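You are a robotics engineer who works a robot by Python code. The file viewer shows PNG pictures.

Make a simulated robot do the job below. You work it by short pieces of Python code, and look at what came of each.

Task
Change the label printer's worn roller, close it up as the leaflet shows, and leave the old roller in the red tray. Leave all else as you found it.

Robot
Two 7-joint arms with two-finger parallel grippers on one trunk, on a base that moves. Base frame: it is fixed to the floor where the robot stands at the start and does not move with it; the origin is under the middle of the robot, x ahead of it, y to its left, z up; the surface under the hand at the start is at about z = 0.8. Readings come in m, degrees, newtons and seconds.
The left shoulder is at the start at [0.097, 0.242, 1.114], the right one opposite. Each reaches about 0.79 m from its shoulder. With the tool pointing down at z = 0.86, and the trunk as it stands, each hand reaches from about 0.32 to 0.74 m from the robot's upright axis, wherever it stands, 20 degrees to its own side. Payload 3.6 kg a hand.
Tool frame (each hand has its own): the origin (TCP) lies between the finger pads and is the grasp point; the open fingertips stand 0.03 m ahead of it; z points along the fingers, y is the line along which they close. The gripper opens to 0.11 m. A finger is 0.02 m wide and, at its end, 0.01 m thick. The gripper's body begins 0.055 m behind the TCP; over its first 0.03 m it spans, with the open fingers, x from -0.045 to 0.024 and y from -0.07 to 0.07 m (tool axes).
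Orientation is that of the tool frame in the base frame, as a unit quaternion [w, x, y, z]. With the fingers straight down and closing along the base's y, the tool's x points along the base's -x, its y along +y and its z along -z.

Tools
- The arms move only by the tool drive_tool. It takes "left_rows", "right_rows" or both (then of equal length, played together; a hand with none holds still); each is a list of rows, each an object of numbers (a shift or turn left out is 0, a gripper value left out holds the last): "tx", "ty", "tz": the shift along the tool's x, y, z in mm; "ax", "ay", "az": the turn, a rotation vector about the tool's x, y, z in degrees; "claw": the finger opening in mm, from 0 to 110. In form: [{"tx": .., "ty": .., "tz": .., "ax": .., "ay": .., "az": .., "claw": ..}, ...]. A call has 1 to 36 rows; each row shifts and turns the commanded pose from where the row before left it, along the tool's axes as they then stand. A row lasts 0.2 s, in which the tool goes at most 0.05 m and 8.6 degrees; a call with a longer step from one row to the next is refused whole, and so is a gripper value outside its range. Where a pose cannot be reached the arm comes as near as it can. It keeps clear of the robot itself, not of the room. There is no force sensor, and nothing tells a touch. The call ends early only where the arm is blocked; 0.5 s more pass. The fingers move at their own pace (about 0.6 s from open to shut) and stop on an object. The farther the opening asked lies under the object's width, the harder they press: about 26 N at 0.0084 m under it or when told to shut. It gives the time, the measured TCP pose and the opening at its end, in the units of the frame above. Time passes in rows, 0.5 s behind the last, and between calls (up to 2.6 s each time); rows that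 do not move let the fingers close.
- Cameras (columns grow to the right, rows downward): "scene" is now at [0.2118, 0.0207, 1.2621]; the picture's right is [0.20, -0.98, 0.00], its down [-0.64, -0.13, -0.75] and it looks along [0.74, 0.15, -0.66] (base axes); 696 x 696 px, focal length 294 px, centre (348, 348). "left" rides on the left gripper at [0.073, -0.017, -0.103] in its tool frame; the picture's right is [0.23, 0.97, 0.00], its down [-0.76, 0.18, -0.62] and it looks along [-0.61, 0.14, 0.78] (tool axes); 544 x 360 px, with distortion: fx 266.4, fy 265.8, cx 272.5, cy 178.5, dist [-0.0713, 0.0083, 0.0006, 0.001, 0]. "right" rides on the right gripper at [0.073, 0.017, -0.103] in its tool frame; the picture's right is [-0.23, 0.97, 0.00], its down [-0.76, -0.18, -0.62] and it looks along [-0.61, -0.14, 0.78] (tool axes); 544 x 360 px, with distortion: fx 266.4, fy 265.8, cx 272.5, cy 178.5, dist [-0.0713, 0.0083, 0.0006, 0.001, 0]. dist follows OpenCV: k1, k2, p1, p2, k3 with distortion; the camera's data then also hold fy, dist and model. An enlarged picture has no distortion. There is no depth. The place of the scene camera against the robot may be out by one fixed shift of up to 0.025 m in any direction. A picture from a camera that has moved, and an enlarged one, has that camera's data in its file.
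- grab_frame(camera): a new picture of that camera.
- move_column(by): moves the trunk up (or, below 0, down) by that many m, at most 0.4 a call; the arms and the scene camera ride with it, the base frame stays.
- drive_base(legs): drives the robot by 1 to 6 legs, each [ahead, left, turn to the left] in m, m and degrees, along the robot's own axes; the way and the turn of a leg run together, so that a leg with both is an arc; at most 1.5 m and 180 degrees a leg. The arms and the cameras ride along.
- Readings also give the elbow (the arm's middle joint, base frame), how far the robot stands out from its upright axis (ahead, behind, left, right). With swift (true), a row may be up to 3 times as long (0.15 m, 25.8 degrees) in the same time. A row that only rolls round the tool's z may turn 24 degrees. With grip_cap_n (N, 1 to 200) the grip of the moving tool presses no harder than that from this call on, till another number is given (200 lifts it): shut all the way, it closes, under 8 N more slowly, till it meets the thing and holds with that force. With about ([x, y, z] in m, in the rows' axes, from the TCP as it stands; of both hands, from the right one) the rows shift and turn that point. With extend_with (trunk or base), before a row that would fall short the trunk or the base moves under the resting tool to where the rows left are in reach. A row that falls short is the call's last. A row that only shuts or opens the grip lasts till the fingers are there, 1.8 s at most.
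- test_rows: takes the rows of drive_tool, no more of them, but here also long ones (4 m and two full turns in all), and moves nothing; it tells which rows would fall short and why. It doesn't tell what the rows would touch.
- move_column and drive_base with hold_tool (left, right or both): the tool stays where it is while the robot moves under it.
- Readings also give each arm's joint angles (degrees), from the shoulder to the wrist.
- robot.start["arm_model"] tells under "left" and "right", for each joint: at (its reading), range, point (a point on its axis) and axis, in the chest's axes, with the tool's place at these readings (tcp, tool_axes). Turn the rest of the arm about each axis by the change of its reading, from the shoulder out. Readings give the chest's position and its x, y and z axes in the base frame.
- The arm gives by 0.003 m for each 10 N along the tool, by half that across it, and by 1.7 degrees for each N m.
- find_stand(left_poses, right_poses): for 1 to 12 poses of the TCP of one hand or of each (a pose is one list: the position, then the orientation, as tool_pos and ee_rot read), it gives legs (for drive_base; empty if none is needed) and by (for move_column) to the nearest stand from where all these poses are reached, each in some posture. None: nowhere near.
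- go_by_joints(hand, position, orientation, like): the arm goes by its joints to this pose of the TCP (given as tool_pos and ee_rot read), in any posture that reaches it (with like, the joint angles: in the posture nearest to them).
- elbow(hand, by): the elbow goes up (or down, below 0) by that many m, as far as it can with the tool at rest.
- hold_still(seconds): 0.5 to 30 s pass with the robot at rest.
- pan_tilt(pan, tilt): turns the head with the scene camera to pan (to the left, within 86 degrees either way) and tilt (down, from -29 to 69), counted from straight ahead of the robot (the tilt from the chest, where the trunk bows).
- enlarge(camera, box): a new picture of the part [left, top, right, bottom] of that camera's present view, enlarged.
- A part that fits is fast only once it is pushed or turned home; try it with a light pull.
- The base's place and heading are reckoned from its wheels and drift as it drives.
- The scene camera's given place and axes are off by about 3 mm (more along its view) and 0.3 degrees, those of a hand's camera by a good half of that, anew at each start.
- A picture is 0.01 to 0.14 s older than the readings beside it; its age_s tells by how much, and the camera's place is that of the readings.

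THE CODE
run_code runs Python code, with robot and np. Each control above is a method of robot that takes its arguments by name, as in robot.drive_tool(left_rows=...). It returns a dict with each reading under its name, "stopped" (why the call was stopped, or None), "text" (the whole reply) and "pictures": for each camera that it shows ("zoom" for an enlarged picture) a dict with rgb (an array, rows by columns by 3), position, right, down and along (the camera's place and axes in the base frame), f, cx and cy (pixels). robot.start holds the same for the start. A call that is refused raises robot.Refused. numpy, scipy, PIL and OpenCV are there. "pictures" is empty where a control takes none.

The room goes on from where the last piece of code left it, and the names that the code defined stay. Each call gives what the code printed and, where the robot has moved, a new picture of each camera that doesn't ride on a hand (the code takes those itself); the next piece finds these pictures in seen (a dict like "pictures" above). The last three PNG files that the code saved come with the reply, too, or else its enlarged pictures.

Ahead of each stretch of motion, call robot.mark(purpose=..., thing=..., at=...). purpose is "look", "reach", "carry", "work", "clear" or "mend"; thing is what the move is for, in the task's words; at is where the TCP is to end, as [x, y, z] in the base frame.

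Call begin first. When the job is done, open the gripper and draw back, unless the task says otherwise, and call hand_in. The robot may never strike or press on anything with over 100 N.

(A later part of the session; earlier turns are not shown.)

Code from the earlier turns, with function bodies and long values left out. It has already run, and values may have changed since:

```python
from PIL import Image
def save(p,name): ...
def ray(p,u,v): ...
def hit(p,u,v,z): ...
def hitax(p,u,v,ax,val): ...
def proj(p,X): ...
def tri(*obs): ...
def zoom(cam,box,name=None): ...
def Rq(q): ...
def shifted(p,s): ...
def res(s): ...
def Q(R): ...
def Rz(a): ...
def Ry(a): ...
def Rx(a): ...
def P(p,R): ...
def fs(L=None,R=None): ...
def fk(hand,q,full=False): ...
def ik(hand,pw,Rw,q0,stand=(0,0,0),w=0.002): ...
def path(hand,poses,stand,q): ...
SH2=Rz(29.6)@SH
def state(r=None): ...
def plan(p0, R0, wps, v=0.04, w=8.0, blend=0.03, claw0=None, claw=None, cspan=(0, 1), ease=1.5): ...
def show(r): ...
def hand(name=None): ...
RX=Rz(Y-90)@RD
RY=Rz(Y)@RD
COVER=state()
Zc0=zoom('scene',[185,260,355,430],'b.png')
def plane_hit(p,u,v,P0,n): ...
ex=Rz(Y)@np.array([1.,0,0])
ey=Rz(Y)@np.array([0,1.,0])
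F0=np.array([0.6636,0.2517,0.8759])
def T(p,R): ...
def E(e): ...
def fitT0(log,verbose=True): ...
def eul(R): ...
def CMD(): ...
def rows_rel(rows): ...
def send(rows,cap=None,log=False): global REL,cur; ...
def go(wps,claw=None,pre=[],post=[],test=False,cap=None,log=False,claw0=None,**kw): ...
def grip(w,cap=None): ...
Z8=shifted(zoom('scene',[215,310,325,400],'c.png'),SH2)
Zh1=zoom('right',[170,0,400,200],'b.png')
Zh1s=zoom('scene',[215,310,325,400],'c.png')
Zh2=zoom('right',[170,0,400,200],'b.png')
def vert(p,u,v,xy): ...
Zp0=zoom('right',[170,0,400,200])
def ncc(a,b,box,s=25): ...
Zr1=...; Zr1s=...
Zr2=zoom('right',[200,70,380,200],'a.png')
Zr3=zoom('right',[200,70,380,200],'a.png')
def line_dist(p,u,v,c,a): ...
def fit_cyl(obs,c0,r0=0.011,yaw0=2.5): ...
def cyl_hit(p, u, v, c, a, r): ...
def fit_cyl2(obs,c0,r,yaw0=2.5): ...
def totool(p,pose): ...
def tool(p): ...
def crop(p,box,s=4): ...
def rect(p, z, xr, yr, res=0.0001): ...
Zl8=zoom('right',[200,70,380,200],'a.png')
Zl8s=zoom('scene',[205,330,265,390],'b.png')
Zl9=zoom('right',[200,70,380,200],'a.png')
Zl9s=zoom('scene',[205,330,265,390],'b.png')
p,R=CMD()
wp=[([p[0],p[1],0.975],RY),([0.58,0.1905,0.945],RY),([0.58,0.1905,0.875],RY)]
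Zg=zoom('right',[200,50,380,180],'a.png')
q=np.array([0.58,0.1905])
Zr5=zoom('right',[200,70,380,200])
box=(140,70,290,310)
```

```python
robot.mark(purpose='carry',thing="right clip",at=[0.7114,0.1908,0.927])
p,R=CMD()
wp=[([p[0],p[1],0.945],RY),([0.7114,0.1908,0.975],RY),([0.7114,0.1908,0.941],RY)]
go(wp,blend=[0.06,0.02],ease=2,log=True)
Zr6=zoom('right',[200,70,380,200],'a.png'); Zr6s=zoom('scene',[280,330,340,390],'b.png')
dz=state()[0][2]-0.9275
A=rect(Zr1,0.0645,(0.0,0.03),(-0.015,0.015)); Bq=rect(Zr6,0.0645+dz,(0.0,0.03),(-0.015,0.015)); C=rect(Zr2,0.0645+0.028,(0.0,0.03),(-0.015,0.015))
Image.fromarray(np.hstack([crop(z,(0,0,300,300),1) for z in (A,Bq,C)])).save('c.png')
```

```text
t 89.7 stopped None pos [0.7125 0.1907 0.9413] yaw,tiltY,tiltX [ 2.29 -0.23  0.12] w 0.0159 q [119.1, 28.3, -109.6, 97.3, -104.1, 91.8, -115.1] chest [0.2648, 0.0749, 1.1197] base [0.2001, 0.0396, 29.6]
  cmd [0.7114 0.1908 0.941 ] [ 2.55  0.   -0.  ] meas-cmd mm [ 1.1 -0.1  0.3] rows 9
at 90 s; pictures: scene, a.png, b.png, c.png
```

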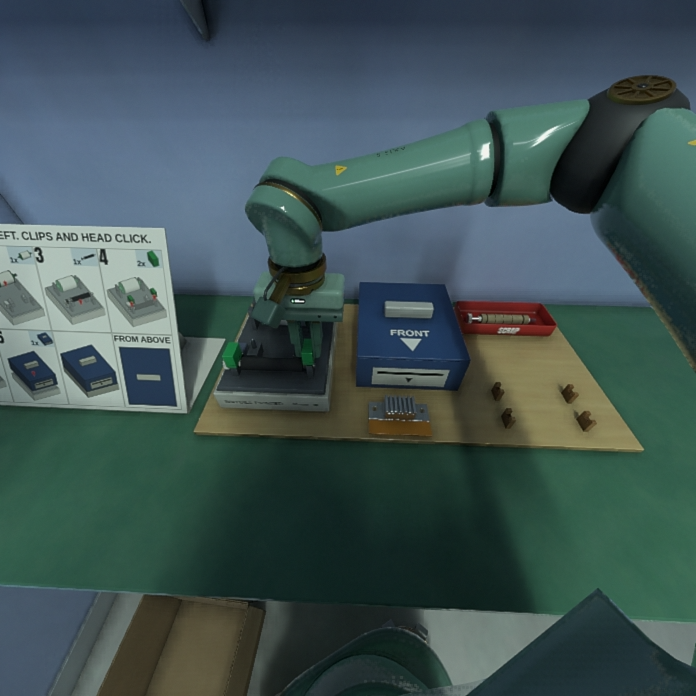

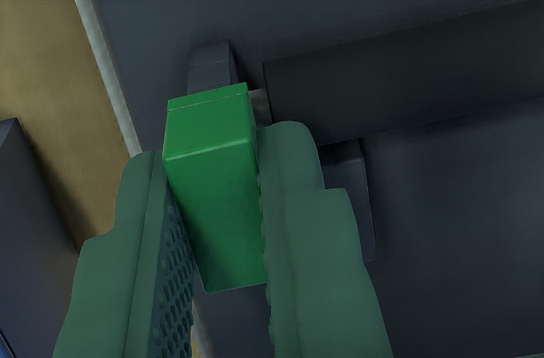

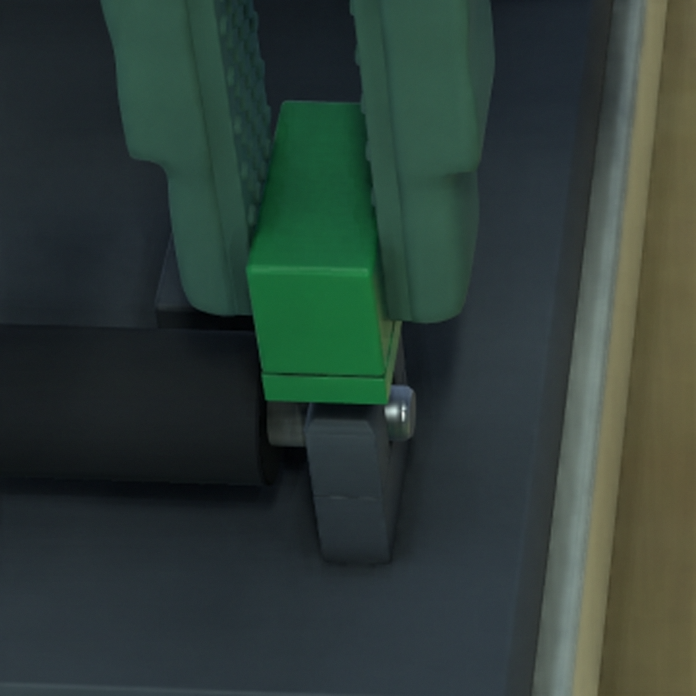

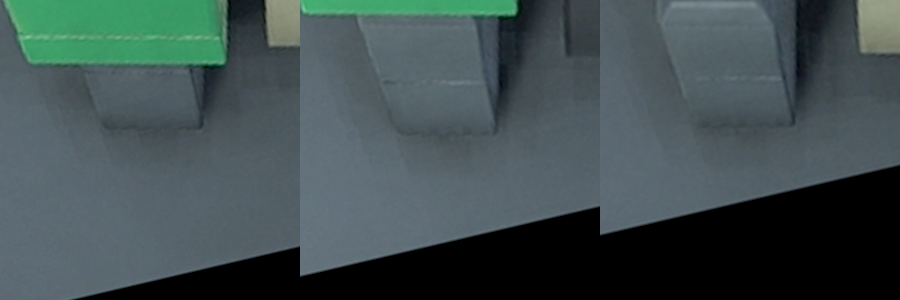

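```python
robot.mark(purpose='work',thing="right clip",at=[0.7114,0.1903,0.924])
p,R=CMD()
go([(p+[0,-0.0005,-0.004],RY),([p[0],p[1]-0.0005,0.9236],RY)],v=0.004,blend=0.002,ease=1,post=[{}])
Zr7=zoom('right',[200,70,380,200],'a.png'); Zr7s=zoom('scene',[280,330,340,390],'b.png')
print('in hand',ncc(Zr6,Zr7,(170,105,250,180)))
print('clip',ncc(Zr1s,Zr7s,(255,320,395,470),40),'bracket',ncc(Zr1s,Zr7s,(305,480,410,575),20))
```

```text
t 91.2 stopped None pos [0.7112 0.1907 0.9286] yaw,tiltY,tiltX [ 2.29 -0.22  0.23] w 0.0159 q [117.6, 28.2, -110.0, 97.2, -104.9, 90.4, -114.2] chest [0.2642, 0.0745, 1.1199] base [0.2002, 0.0396, 29.6]
  cmd [0.7114 0.1903 0.9236] [ 2.55  0.   -0.  ] meas-cmd mm [-0.2  0.4  5. ] rows 7
in hand (-0.05, -0.01, 0.986)
clip (1.65, -0.12, 0.894) bracket (-0.58, -0.35, 0.965)
at 91 s; pictures: scene, a.png, b.png
```

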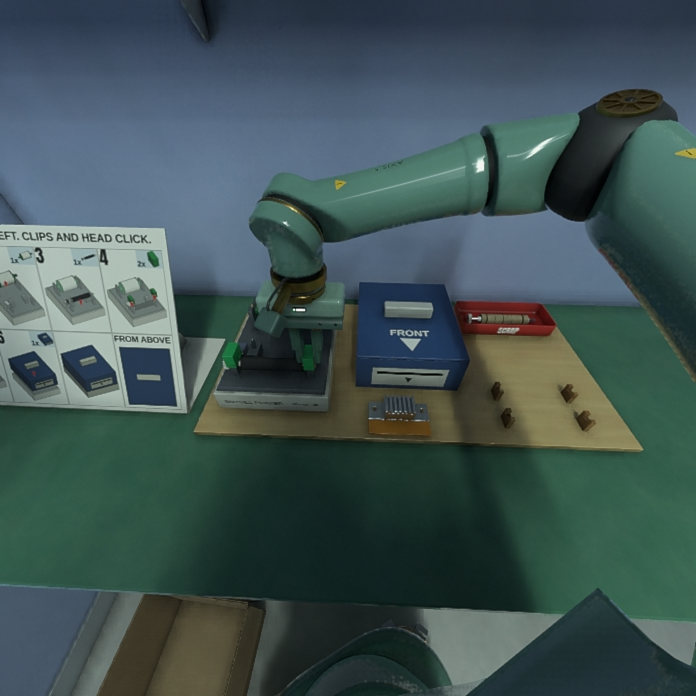

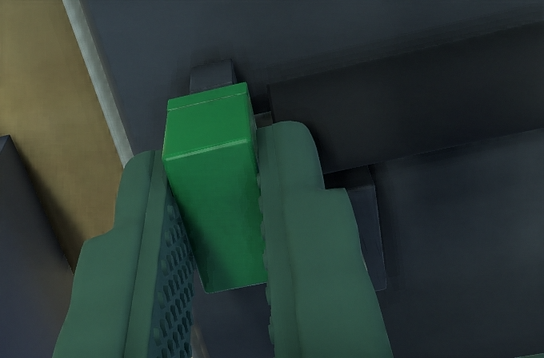

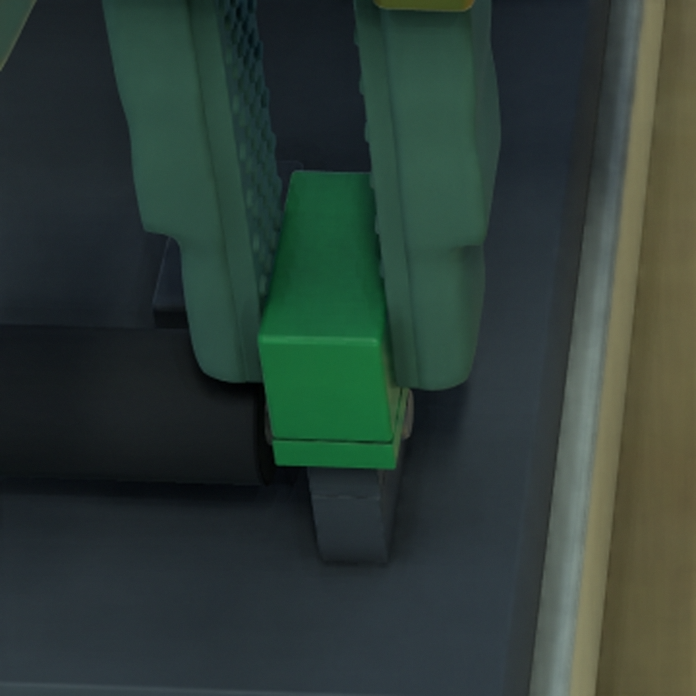

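```python
robot.mark(purpose='work',thing="right clip, light pull",at=[0.7114,0.1903,0.930])
send([{'tz':-3.3},{'tz':-3.0},{}])
Zr8=zoom('right',[200,70,380,200]); Zr8s=zoom('scene',[280,330,340,390],'a.png')
a=ncc(Zr7s,Zr8s,(255,320,395,470),40); b=ncc(Zr7s,Zr8s,(305,480,410,575),20); print('clip',a,'bracket',b)
if abs(a[1]-b[1])<2:
    robot.mark(purpose='clear',thing="right clip",at=[0.7114,0.1903,0.97])
    grip(30)
    Zr9=zoom('right',[200,70,380,200],'c.png'); Zr9s=zoom('scene',[280,330,340,390],'b.png')
    print('clip',ncc(Zr8s,Zr9s,(265,320,385,470),40),'bracket',ncc(Zr8s,Zr9s,(305,480,410,575),20),'hand cam',ncc(Zr8,Zr9,(170,85,250,170)))
```

```text
t 91.9 stopped None pos [0.7112 0.1907 0.9286] yaw,tiltY,tiltX [ 2.29 -0.23  0.12] w 0.0159 q [117.8, 28.3, -110.0, 97.5, -104.9, 90.5, -114.1] chest [0.2655, 0.0771, 1.1189] base [0.2002, 0.0396, 29.6]
  cmd [0.7114 0.1903 0.9299] [ 2.55  0.   -0.  ] meas-cmd mm [-0.2  0.4 -1.3] rows 3
clip (2.35, 0.6, 0.987) bracket (2.2, -0.12, 0.958)
t 92.6 stopped None pos [0.7108 0.1908 0.9314] yaw,tiltY,tiltX [ 2.29 -0.23  0.12] w 0.0294 q [118.0, 28.2, -109.9, 97.5, -104.7, 90.7, -114.2] chest [0.265, 0.077, 1.1192] base [0.2001, 0.0396, 29.6]
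  cmd [0.7114 0.1903 0.9299] [ 2.55  0.   -0.  ] meas-cmd mm [-0.6  0.5  1.5] rows 1
clip (0.58, -0.06, 0.983) bracket (0.29, 0.2, 0.973) hand cam (-2.04, -3.01, 0.889)
at 93 s; pictures: scene, a.png, c.png, b.png
```

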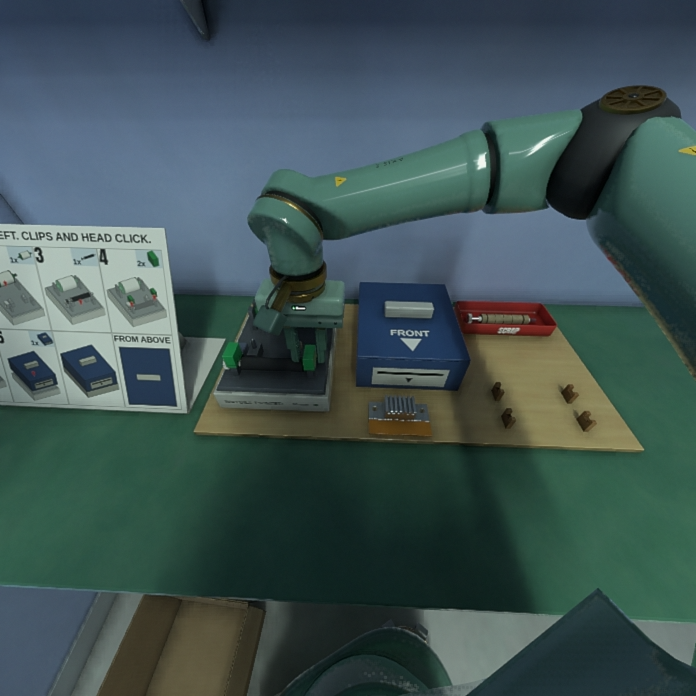

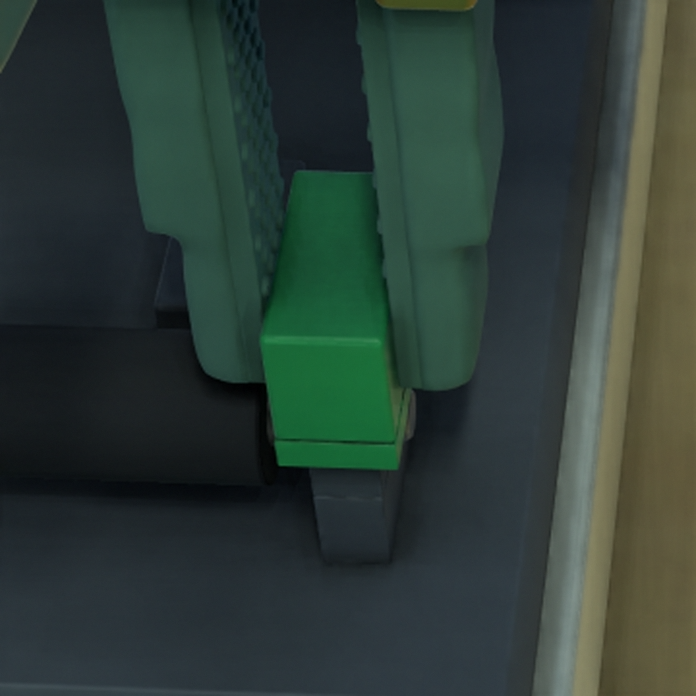

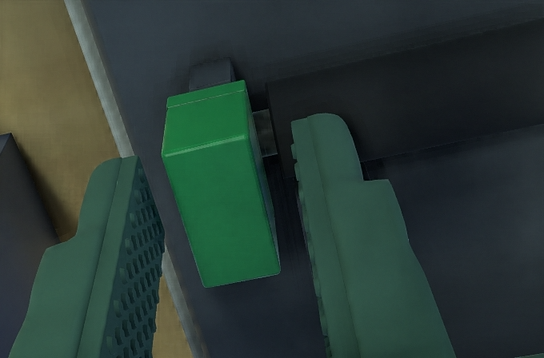

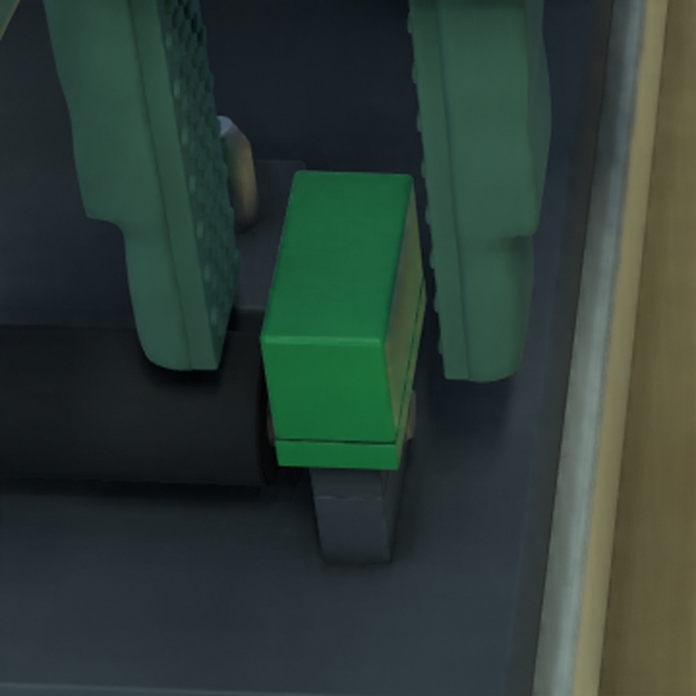

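```python
robot.mark(purpose='reach',thing="print head",at=[0.675,0.04,0.8552])
p,R=CMD()
wp=[([p[0],p[1],0.975],RY),([0.675,0.04,0.96],RX),([0.675,0.04,0.89],RX)]
go(wp,blend=[0.022,0.03],claw=48,cspan=(0.25,0.7),log=True)
Zg=zoom('right',[170,0,400,200],'a.png')
off=np.array([0.675,0.04,0.855])-np.array([0.7404,0.2545,0.931])
print([proj(Zg,np.array(X)+off).round() for X in [(0.7231,0.2788,0.9209),(0.7258,0.2312,0.9203),(0.7421,0.2956,0.897),(0.6964,0.3037,0.8967)]])
```

```text
t 96.0 stopped None pos [0.6758 0.0406 0.8913] yaw,tiltY,tiltX [-8.741e+01  8.000e-02 -8.000e-02] w 0.0479 q [112.7, 56.7, -109.2, 127.0, -119.8, 93.4, -21.4] chest [0.2651, 0.0772, 1.1194] base [0.2002, 0.0396, 29.6]
  cmd [0.675 0.04  0.89 ] [-87.45   0.    -0.  ] meas-cmd mm [0.8 0.6 1.3] rows 15
[array([184., 169.]), array([223., 284.]), array([231.,  87.]), array([98., 88.])]
at 96 s; pictures: scene, a.png
```

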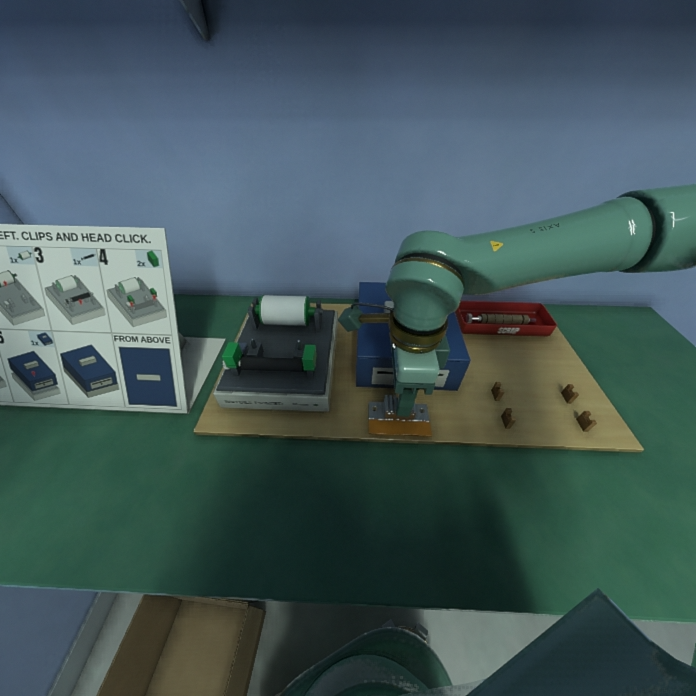

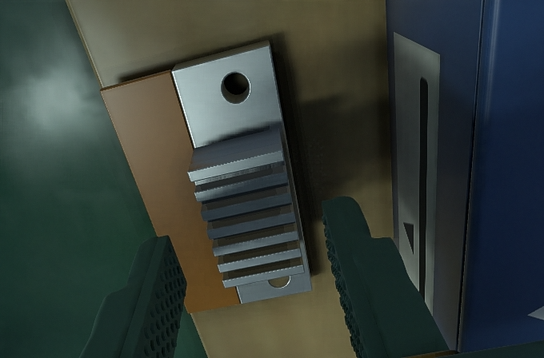

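```python
go([([0.6758,0.0398,0.8548],RX)],claw=43,v=0.016,log=True)
grip(0)
Zh5=zoom('right',[170,0,400,200],'a.png')
print(ncc(Zp0,Zh5,(140,50,290,170)),ncc(Zp0,Zh5,(170,190,310,340)),ncc(Zp0,Zh5,(60,90,160,170)))
```

```text
t 97.5 stopped None pos [0.6772 0.0407 0.8563] yaw,tiltY,tiltX [-87.41   0.16  -0.17] w 0.0433 q [107.7, 55.8, -110.8, 125.3, -123.3, 89.4, -19.3] chest [0.2651, 0.0772, 1.1194] base [0.2002, 0.0396, 29.6]
  cmd [0.6758 0.0398 0.8548] [-87.45   0.    -0.  ] meas-cmd mm [1.4 0.9 1.5] rows 4
t 98.4 stopped None pos [0.6769 0.0409 0.8564] yaw,tiltY,tiltX [-87.25  -0.17  -0.16] w 0.0313 q [107.7, 55.7, -110.8, 125.6, -123.8, 89.5, -18.9] chest [0.265, 0.0771, 1.1194] base [0.2002, 0.0396, 29.6]
  cmd [0.6758 0.0398 0.8548] [-87.45   0.    -0.  ] meas-cmd mm [1.1 1.1 1.6] rows 1
(0.13, 2.08, 0.994) (-0.13, 2.73, 0.951) (-0.1, 2.09, 0.977)
at 98 s; pictures: scene, a.png
```

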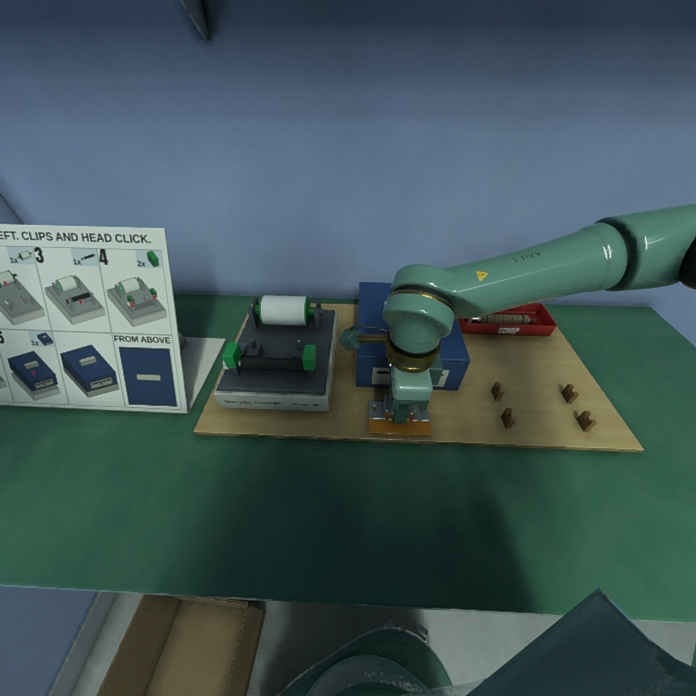

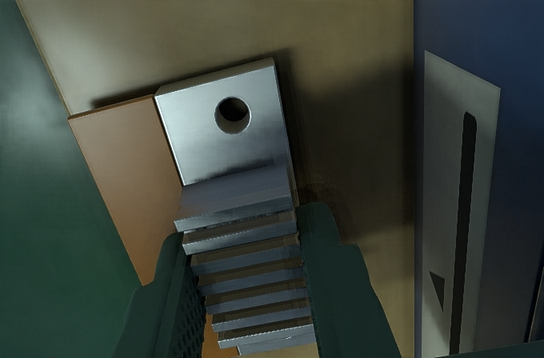

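```python
robot.mark(purpose='carry',thing="print head",at=[0.7398,0.2555,0.931])
p,R=CMD()
wp=[([p[0],p[1],0.975],RX),([0.7395,0.2552,0.995],RX),([0.7395,0.2552,0.958],RX)]
go(wp,blend=[0.04,0.02],ease=2,log=True)
Zh6=zoom('right',[170,0,400,200],'a.png'); Zh6s=zoom('scene',[215,300,325,400],'b.png')
print('in hand',ncc(Zh1,Zh6,(140,50,290,170)))
dz=state()[0][2]-0.931
# clip top is 17 mm below the seated TCP
ims=[rect(z,0.017+d,(0.045,0.085),(-0.055,0.0)) for z,d in ((Zh1,0),(Zh6,dz),(Zh2,0.034))]
Image.fromarray(np.vstack([crop(z,(0,0,550,400),1) for z in ims])).save('c.png')
```

```text
t 101.2 stopped None pos [0.7385 0.2561 0.959 ] yaw,tiltY,tiltX [-87.32   0.16  -0.  ] w 0.0313 q [115.2, 16.9, -103.2, 76.4, -107.2, 101.0, -36.9] chest [0.2666, 0.078, 1.1163] base [0.2001, 0.0396, 29.6]
  cmd [0.7395 0.2552 0.958 ] [-87.45   0.    -0.  ] meas-cmd mm [-1.   0.9  1. ] rows 12
in hand (0.04, 2.48, 0.957)
at 101 s; pictures: scene, a.png, b.png, c.png
```

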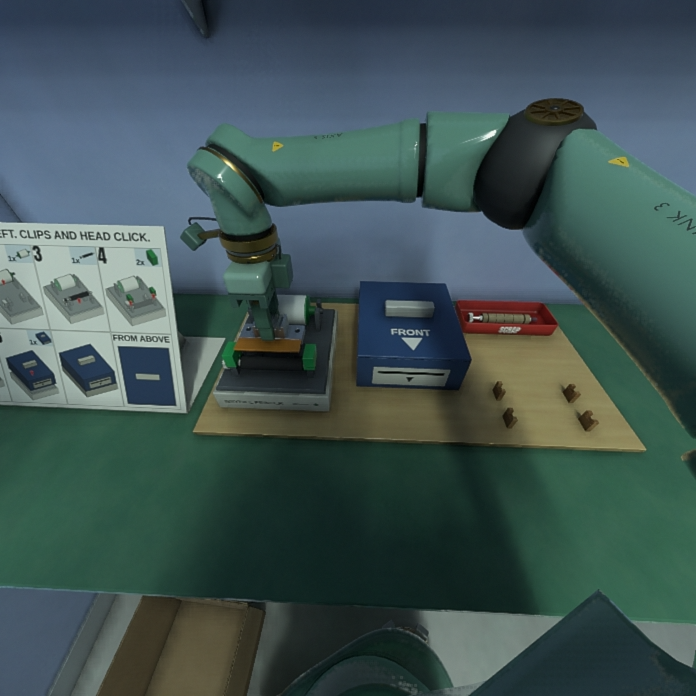

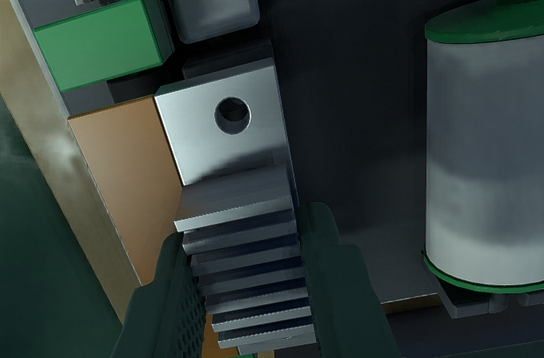

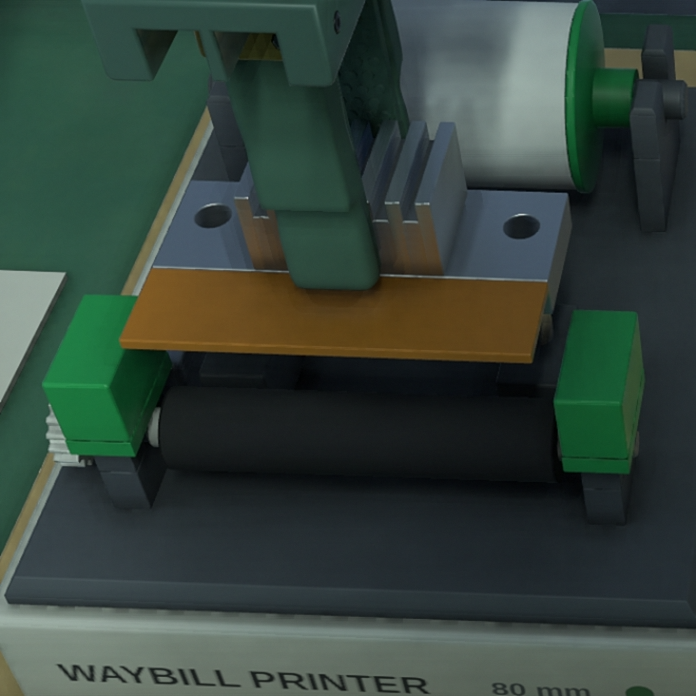

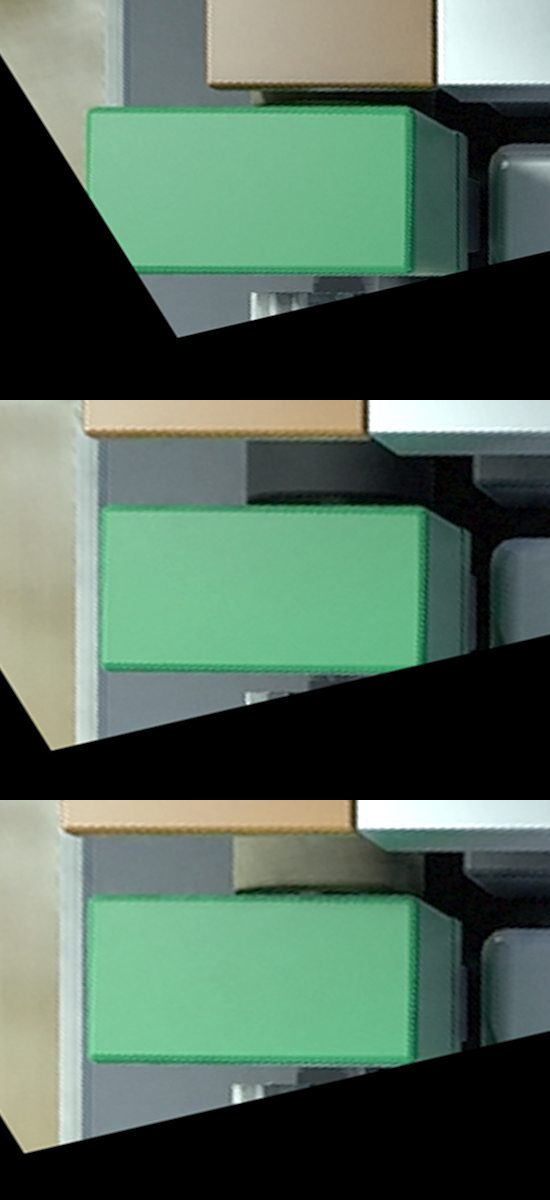

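```python
robot.mark(purpose='work',thing="print head",at=[0.7407,0.2558,0.927])
p,R=CMD()
go([(p+[0.0012,0.0006,-0.005],RX),([p[0]+0.0012,p[1]+0.0006,0.9262],RX)],v=0.005,blend=0.002,ease=1.2,post=[{}])
Zh7=zoom('right',[170,0,400,200],'a.png'); Zh7s=zoom('scene',[215,310,325,400],'b.png')
print('in hand',ncc(Zh6,Zh7,(140,60,200,170)))
def headcheck(ref,z):
    print('strip L',ncc(ref,z,(150,310,260,405),20),'strip R',ncc(ref,z,(440,315,555,415),20),'plate R back',ncc(ref,z,(545,225,595,275),20),'brL',ncc(ref,z,(95,425,170,490),20),'brR',ncc(ref,z,(575,440,640,505),20))
headcheck(Zh1s,Zh7s)
```

```text
t 103.1 stopped None pos [0.7403 0.2564 0.9306] yaw,tiltY,tiltX [-87.32  -0.    -0.16] w 0.0313 q [112.1, 16.7, -103.8, 76.1, -108.4, 98.1, -35.4] chest [0.2661, 0.0775, 1.1165] base [0.2002, 0.0396, 29.6]
  cmd [0.7407 0.2558 0.9262] [-87.45   0.    -0.  ] meas-cmd mm [-0.4  0.6  4.4] rows 9
in hand (-0.01, 0.04, 0.988)
strip L (-2.23, -4.01, 0.877) strip R (-1.31, -3.82, 0.906) plate R back (-1.42, -3.82, 0.991) brL (-2.16, -2.33, 0.869) brR (-1.64, -2.25, 0.969)
at 103 s; pictures: scene, a.png, b.png
```

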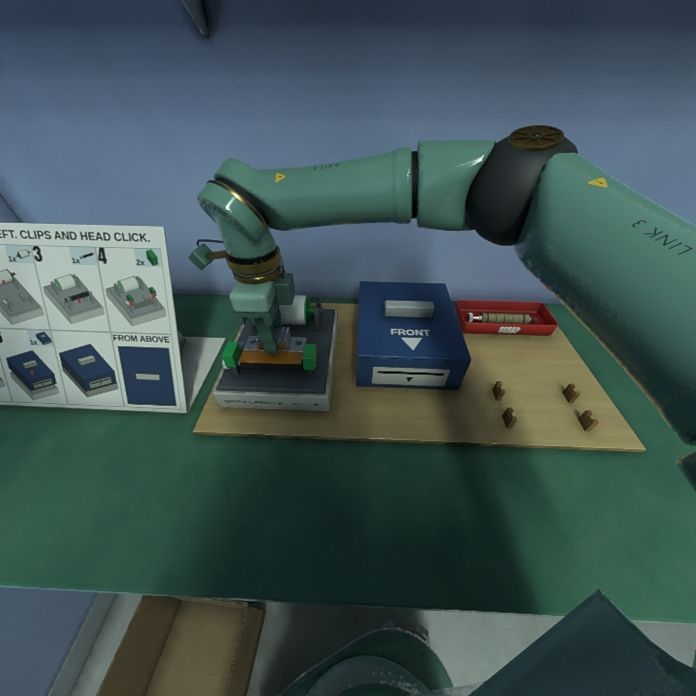

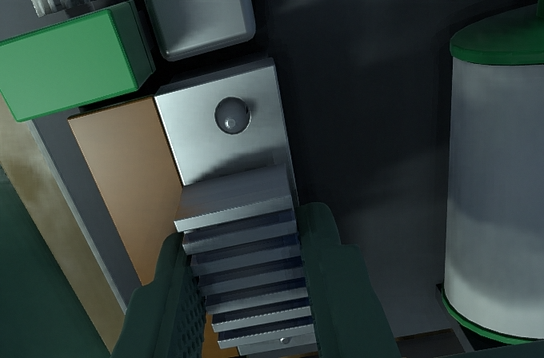

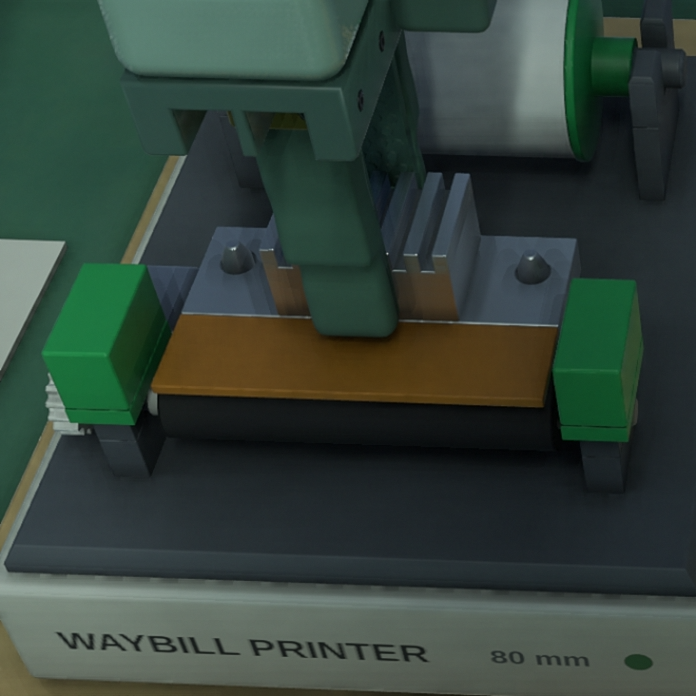

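```python
headcheck(Z8,Zh7s)
robot.mark(purpose='work',thing="print head, light pull",at=[0.7407,0.2558,0.9325])
send([{'tz':-3.3},{'tz':-3.0},{}])
Zh8=zoom('right',[170,0,400,200],'a.png'); Zh8s=zoom('scene',[215,310,325,400],'b.png')
headcheck(Zh7s,Zh8s); print('pin',ncc(Zh7,Zh8,(218,103,246,131),8),'clip',ncc(Zh7,Zh8,(60,20,160,115),10))
```

```text
strip L (-1.35, -2.97, 0.854) strip R (-0.09, -1.96, 0.888) plate R back (-0.13, -1.95, 0.997) brL (-0.85, -2.78, 0.829) brR (-0.14, -2.36, 0.969)
t 103.8 stopped None pos [0.7404 0.2565 0.9306] yaw,tiltY,tiltX [-87.32  -0.    -0.16] w 0.0313 q [112.2, 16.8, -103.8, 76.5, -108.3, 98.1, -35.2] chest [0.267, 0.0781, 1.116] base [0.2001, 0.0396, 29.6]
  cmd [0.7407 0.2558 0.9325] [-87.45   0.    -0.  ] meas-cmd mm [-0.3  0.7 -1.9] rows 3
strip L (0.24, -0.38, 0.986) strip R (1.41, -0.3, 0.979) plate R back (1.3, -0.55, 0.991) brL (0.33, -0.02, 0.987) brR (1.15, -0.05, 0.969)
pin (-0.04, -0.01, 0.996) clip (-0.04, 0.01, 0.999)
at 104 s; pictures: scene, a.png, b.png
```

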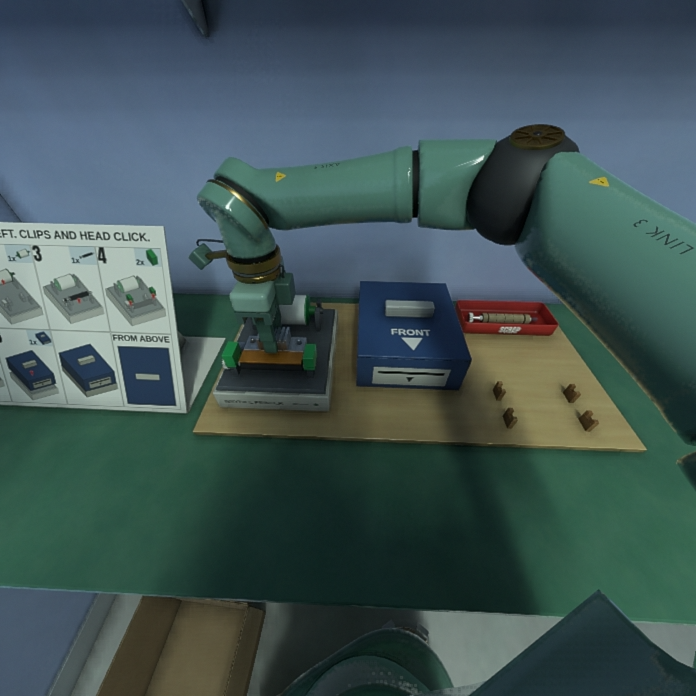

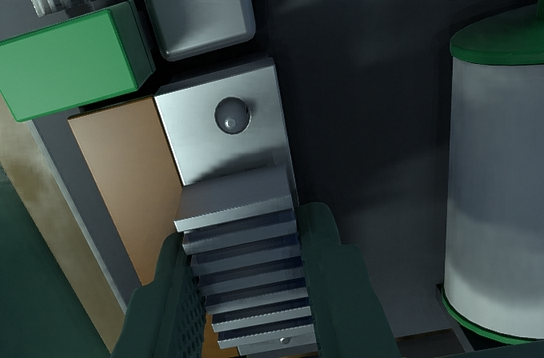

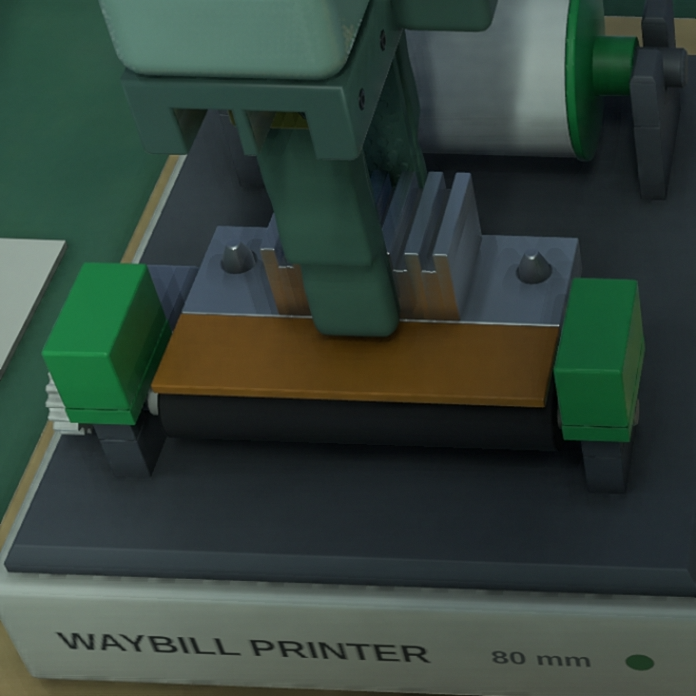

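```python
robot.mark(purpose='clear',thing="print head",at=[0.7407,0.2558,0.98])
grip(44)
Zh9=zoom('right',[170,0,400,200],'a.png'); Zh9s=zoom('scene',[215,310,325,400],'b.png')
headcheck(Zh8s,Zh9s); print('hand body',ncc(Zh8s,Zh9s,(120,40,370,160),20))
```

```text
t 104.5 stopped None pos [0.7411 0.2561 0.9336] yaw,tiltY,tiltX [-87.32   0.    -0.  ] w 0.0445 q [112.4, 16.7, -103.8, 76.1, -108.2, 98.3, -35.6] chest [0.2667, 0.078, 1.1164] base [0.2002, 0.0396, 29.6]
  cmd [0.7407 0.2558 0.9325] [-87.45   0.    -0.  ] meas-cmd mm [0.4 0.3 1.1] rows 1
strip L (0.78, 0.42, 0.985) strip R (-0.25, 0.37, 0.975) plate R back (0.17, 0.5, 0.991) brL (0.67, 0.34, 0.985) brR (0.03, 0.25, 0.962)
hand body (-3.64, -12.49, 0.943)
at 104 s; pictures: scene, a.png, b.png
```

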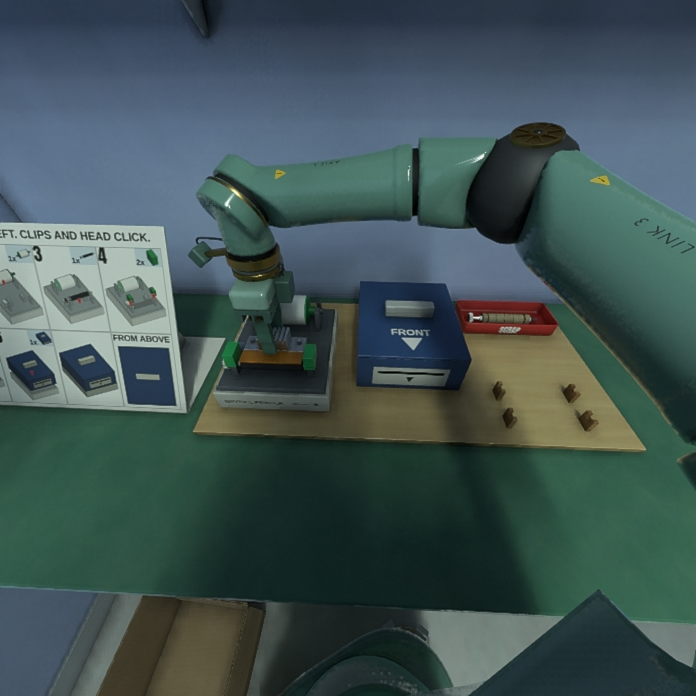

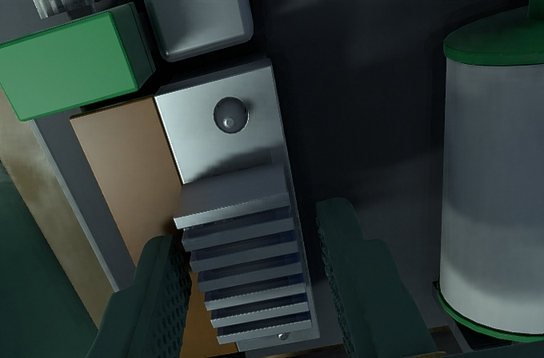

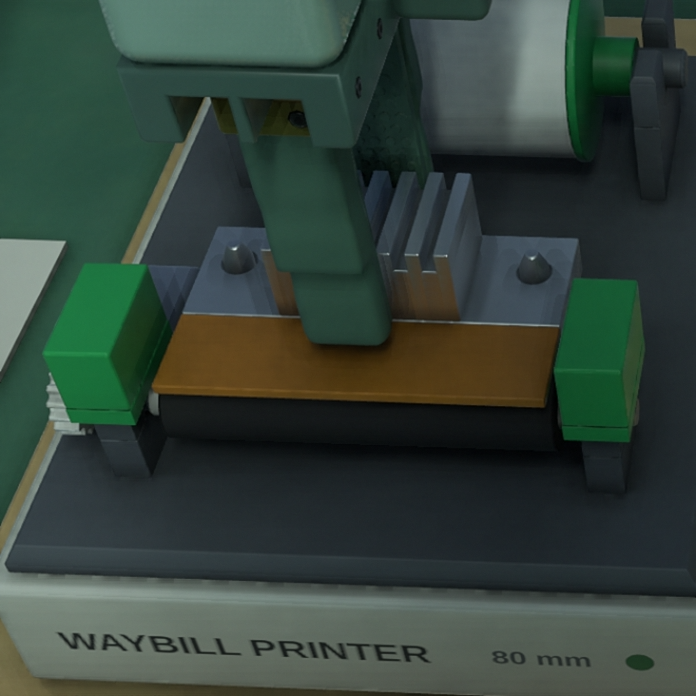

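```python
robot.mark(purpose='reach',thing="label printer's cover",at=[0.8473,0.0255,0.927])
p,R=CMD()
wp=[([p[0],p[1],0.995],RX),([0.8472,0.0252,0.995],RX),([0.8472,0.0252,0.962],RX)]
go(wp,blend=[0.03,0.02],ease=2,log=True)
Hc=hand('a.png'); Zin=zoom('scene',[210,285,345,420],'b.png')
print([proj(Hc,np.array([0.8473,0.0255,0.9145])+ex*a+ey*b).round() for a,b in [(-.0105,.044),(.0105,.044),(.0105,-.045),(-.0105,-.045)]])
```

```text
t 107.0 stopped None pos [0.8472 0.026  0.9628] yaw,tiltY,tiltX [-87.32  -0.    -0.16] w 0.0445 q [122.2, 51.5, -111.6, 88.6, -109.4, 101.8, -60.3] chest [0.2666, 0.0778, 1.1163] base [0.2002, 0.0396, 29.6]
  cmd [0.8472 0.0252 0.962 ] [-87.45   0.    -0.  ] meas-cmd mm [0.  0.8 0.8] rows 11
[array([237.,  52.]), array([275.,  43.]), array([302., 173.]), array([273., 178.])]
at 107 s; pictures: scene, a.png, b.png
```

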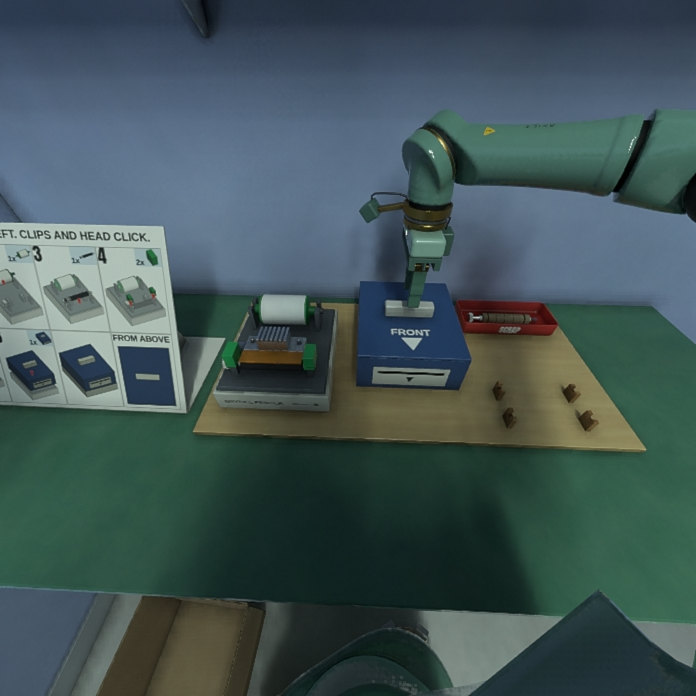

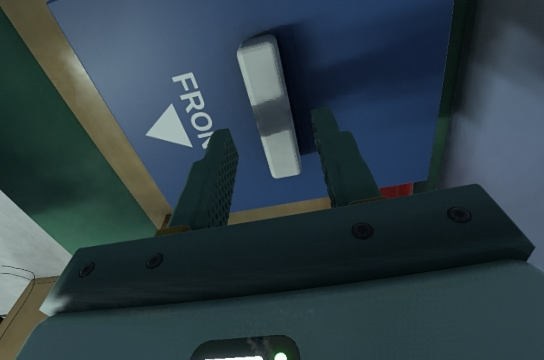

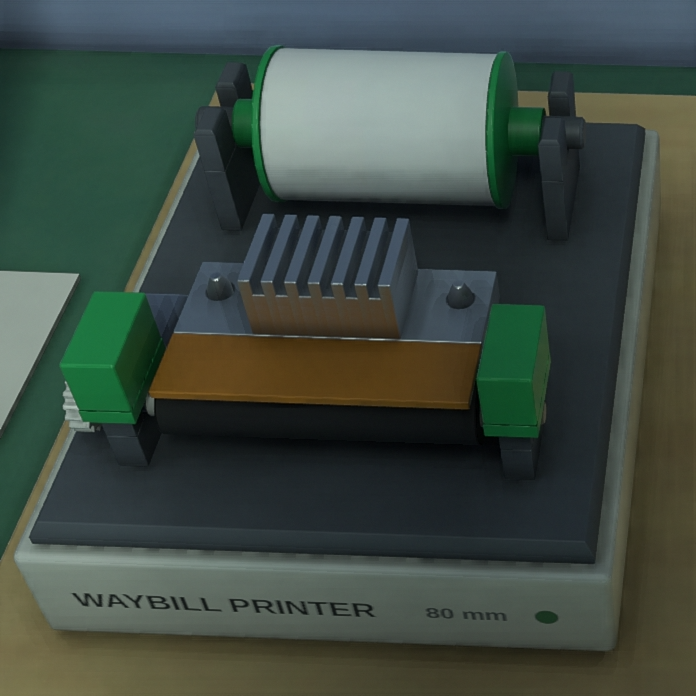

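```python
go([([0.8472,0.0252,0.9265],RX)],claw=38,v=0.018,log=True)
grip(0)
Hc1=hand('a.png'); print(state()[0])
print('tri px',[proj(tool(Hc1),COVER[1].T@(np.array(X)-COVER[0])).round(1) for X in [(0.6811,0.2519,0.9396),(0.7108,0.2713,0.9387)]])
robot.mark(purpose='carry',thing="label printer's cover",at=[0.7797,0.2558,0.9735])
p,R=CMD()
wp=[([p[0],p[1],1.078],RX),([0.7797,0.2556,1.078],RX),([0.7797,0.2556,1.0],RX)]
go(wp,blend=[0.035,0.012],ease=2,v=0.035,test=True);
```

```text
t 108.1 stopped None pos [0.8468 0.0271 0.9267] yaw,tiltY,tiltX [-8.741e+01  8.000e-02 -2.400e-01] w 0.0384 q [117.6, 51.7, -111.4, 88.9, -110.0, 97.2, -57.9] chest [0.2668, 0.0778, 1.1163] base [0.2002, 0.0396, 29.6]
  cmd [0.8472 0.0252 0.9265] [-87.45   0.    -0.  ] meas-cmd mm [-0.4  1.9  0.2] rows 4
t 108.7 stopped None pos [0.8471 0.0269 0.9268] yaw,tiltY,tiltX [-8.741e+01  8.000e-02 -2.400e-01] w 0.0216 q [117.7, 51.7, -111.4, 88.9, -110.0, 97.2, -57.9] chest [0.2663, 0.0776, 1.1164] base [0.2001, 0.0396, 29.6]
  cmd [0.8472 0.0252 0.9265] [-87.45   0.    -0.  ] meas-cmd mm [-0.1  1.7  0.3] rows 1
[0.8471 0.0269 0.9268]
tri px [array([125.3, 163.5]), array([154. , 128.9])]
15 every row is in reach
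at 109 s; pictures: scene, a.png
```

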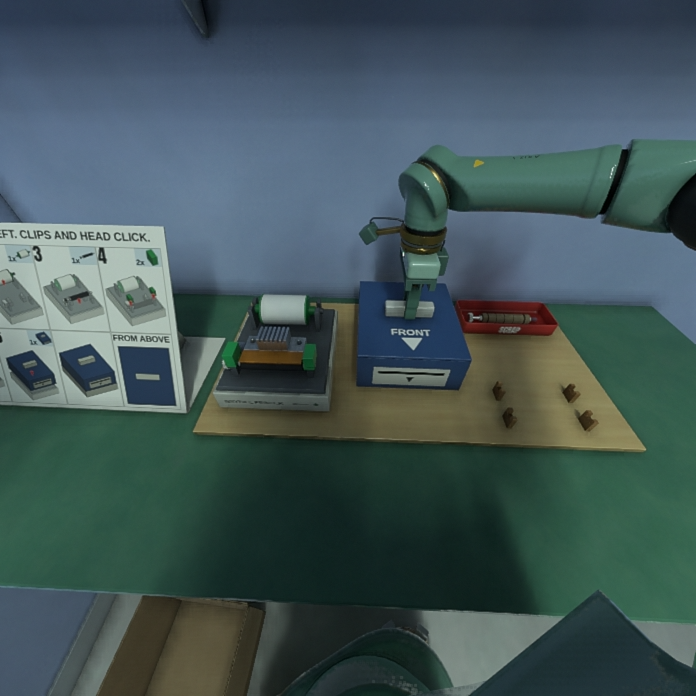

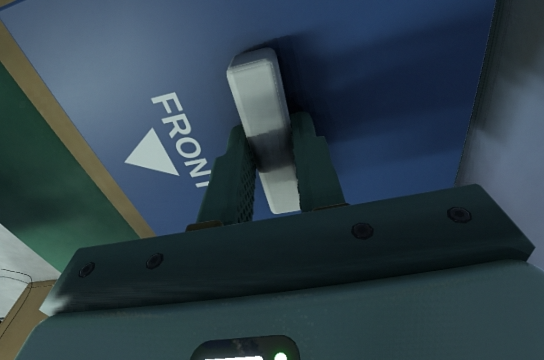

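```python
wp=[([p[0],p[1],1.078],RX),([0.7798,0.2570,1.078],RX),([0.7798,0.2570,0.987],RX)]
go(wp,blend=[0.035,0.012],ease=3,v=0.035,log=True)
Zc1=zoom('scene',[185,260,355,430],'a.png'); Zc1f=zoom('scene',[205,350,345,420],'b.png')
# where the cover's marks would be, straight above their seat
dz=state()[0][2]-0.9735
def pred(uv,P):
    X=plane_hit(shifted(Zc0,SH2),*uv,*P); return proj(shifted(Zc1,SH2),X+[0,0,dz]).round(1)
top=([0,0,0.9395],np.array([0,0,1.])); front=(F0,ex)
for nm,box,P_ in [('tri',(280,305,395,385),top),('slot',(135,445,300,540),front),('slotR',(400,455,520,550),front)]:
    c=((box[0]+box[2])/2,(box[1]+box[3])/2); print(nm,'expected',pred(c,P_)-c,'seen',ncc(Zc0,Zc1,box,40))
print('base',ncc(Zc0,Zc1,(150,565,560,610),10))
```

```text
t 112.5 stopped None pos [0.7789 0.2593 0.9868] yaw,tiltY,tiltX [-87.49  -0.16   0.17] w 0.0216 q [116.3, 14.4, -103.8, 64.3, -106.5, 104.8, -48.0] chest [0.2654, 0.0762, 1.1216] base [0.2001, 0.0396, 29.6]
  cmd [0.7798 0.257  0.987 ] [-87.45   0.    -0.  ] meas-cmd mm [-0.9  2.3 -0.2] rows 17
tri expected [ -6.  -22.9] seen (-12.07, -26.12, 0.991)
slot expected [ -7.6 -20.2] seen (-15.4, -24.74, 0.962)
slotR expected [ -4.  -20.1] seen (-10.46, -22.62, 0.957)
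base (0.51, 2.05, 0.952)
at 113 s; pictures: scene, a.png, b.png
```

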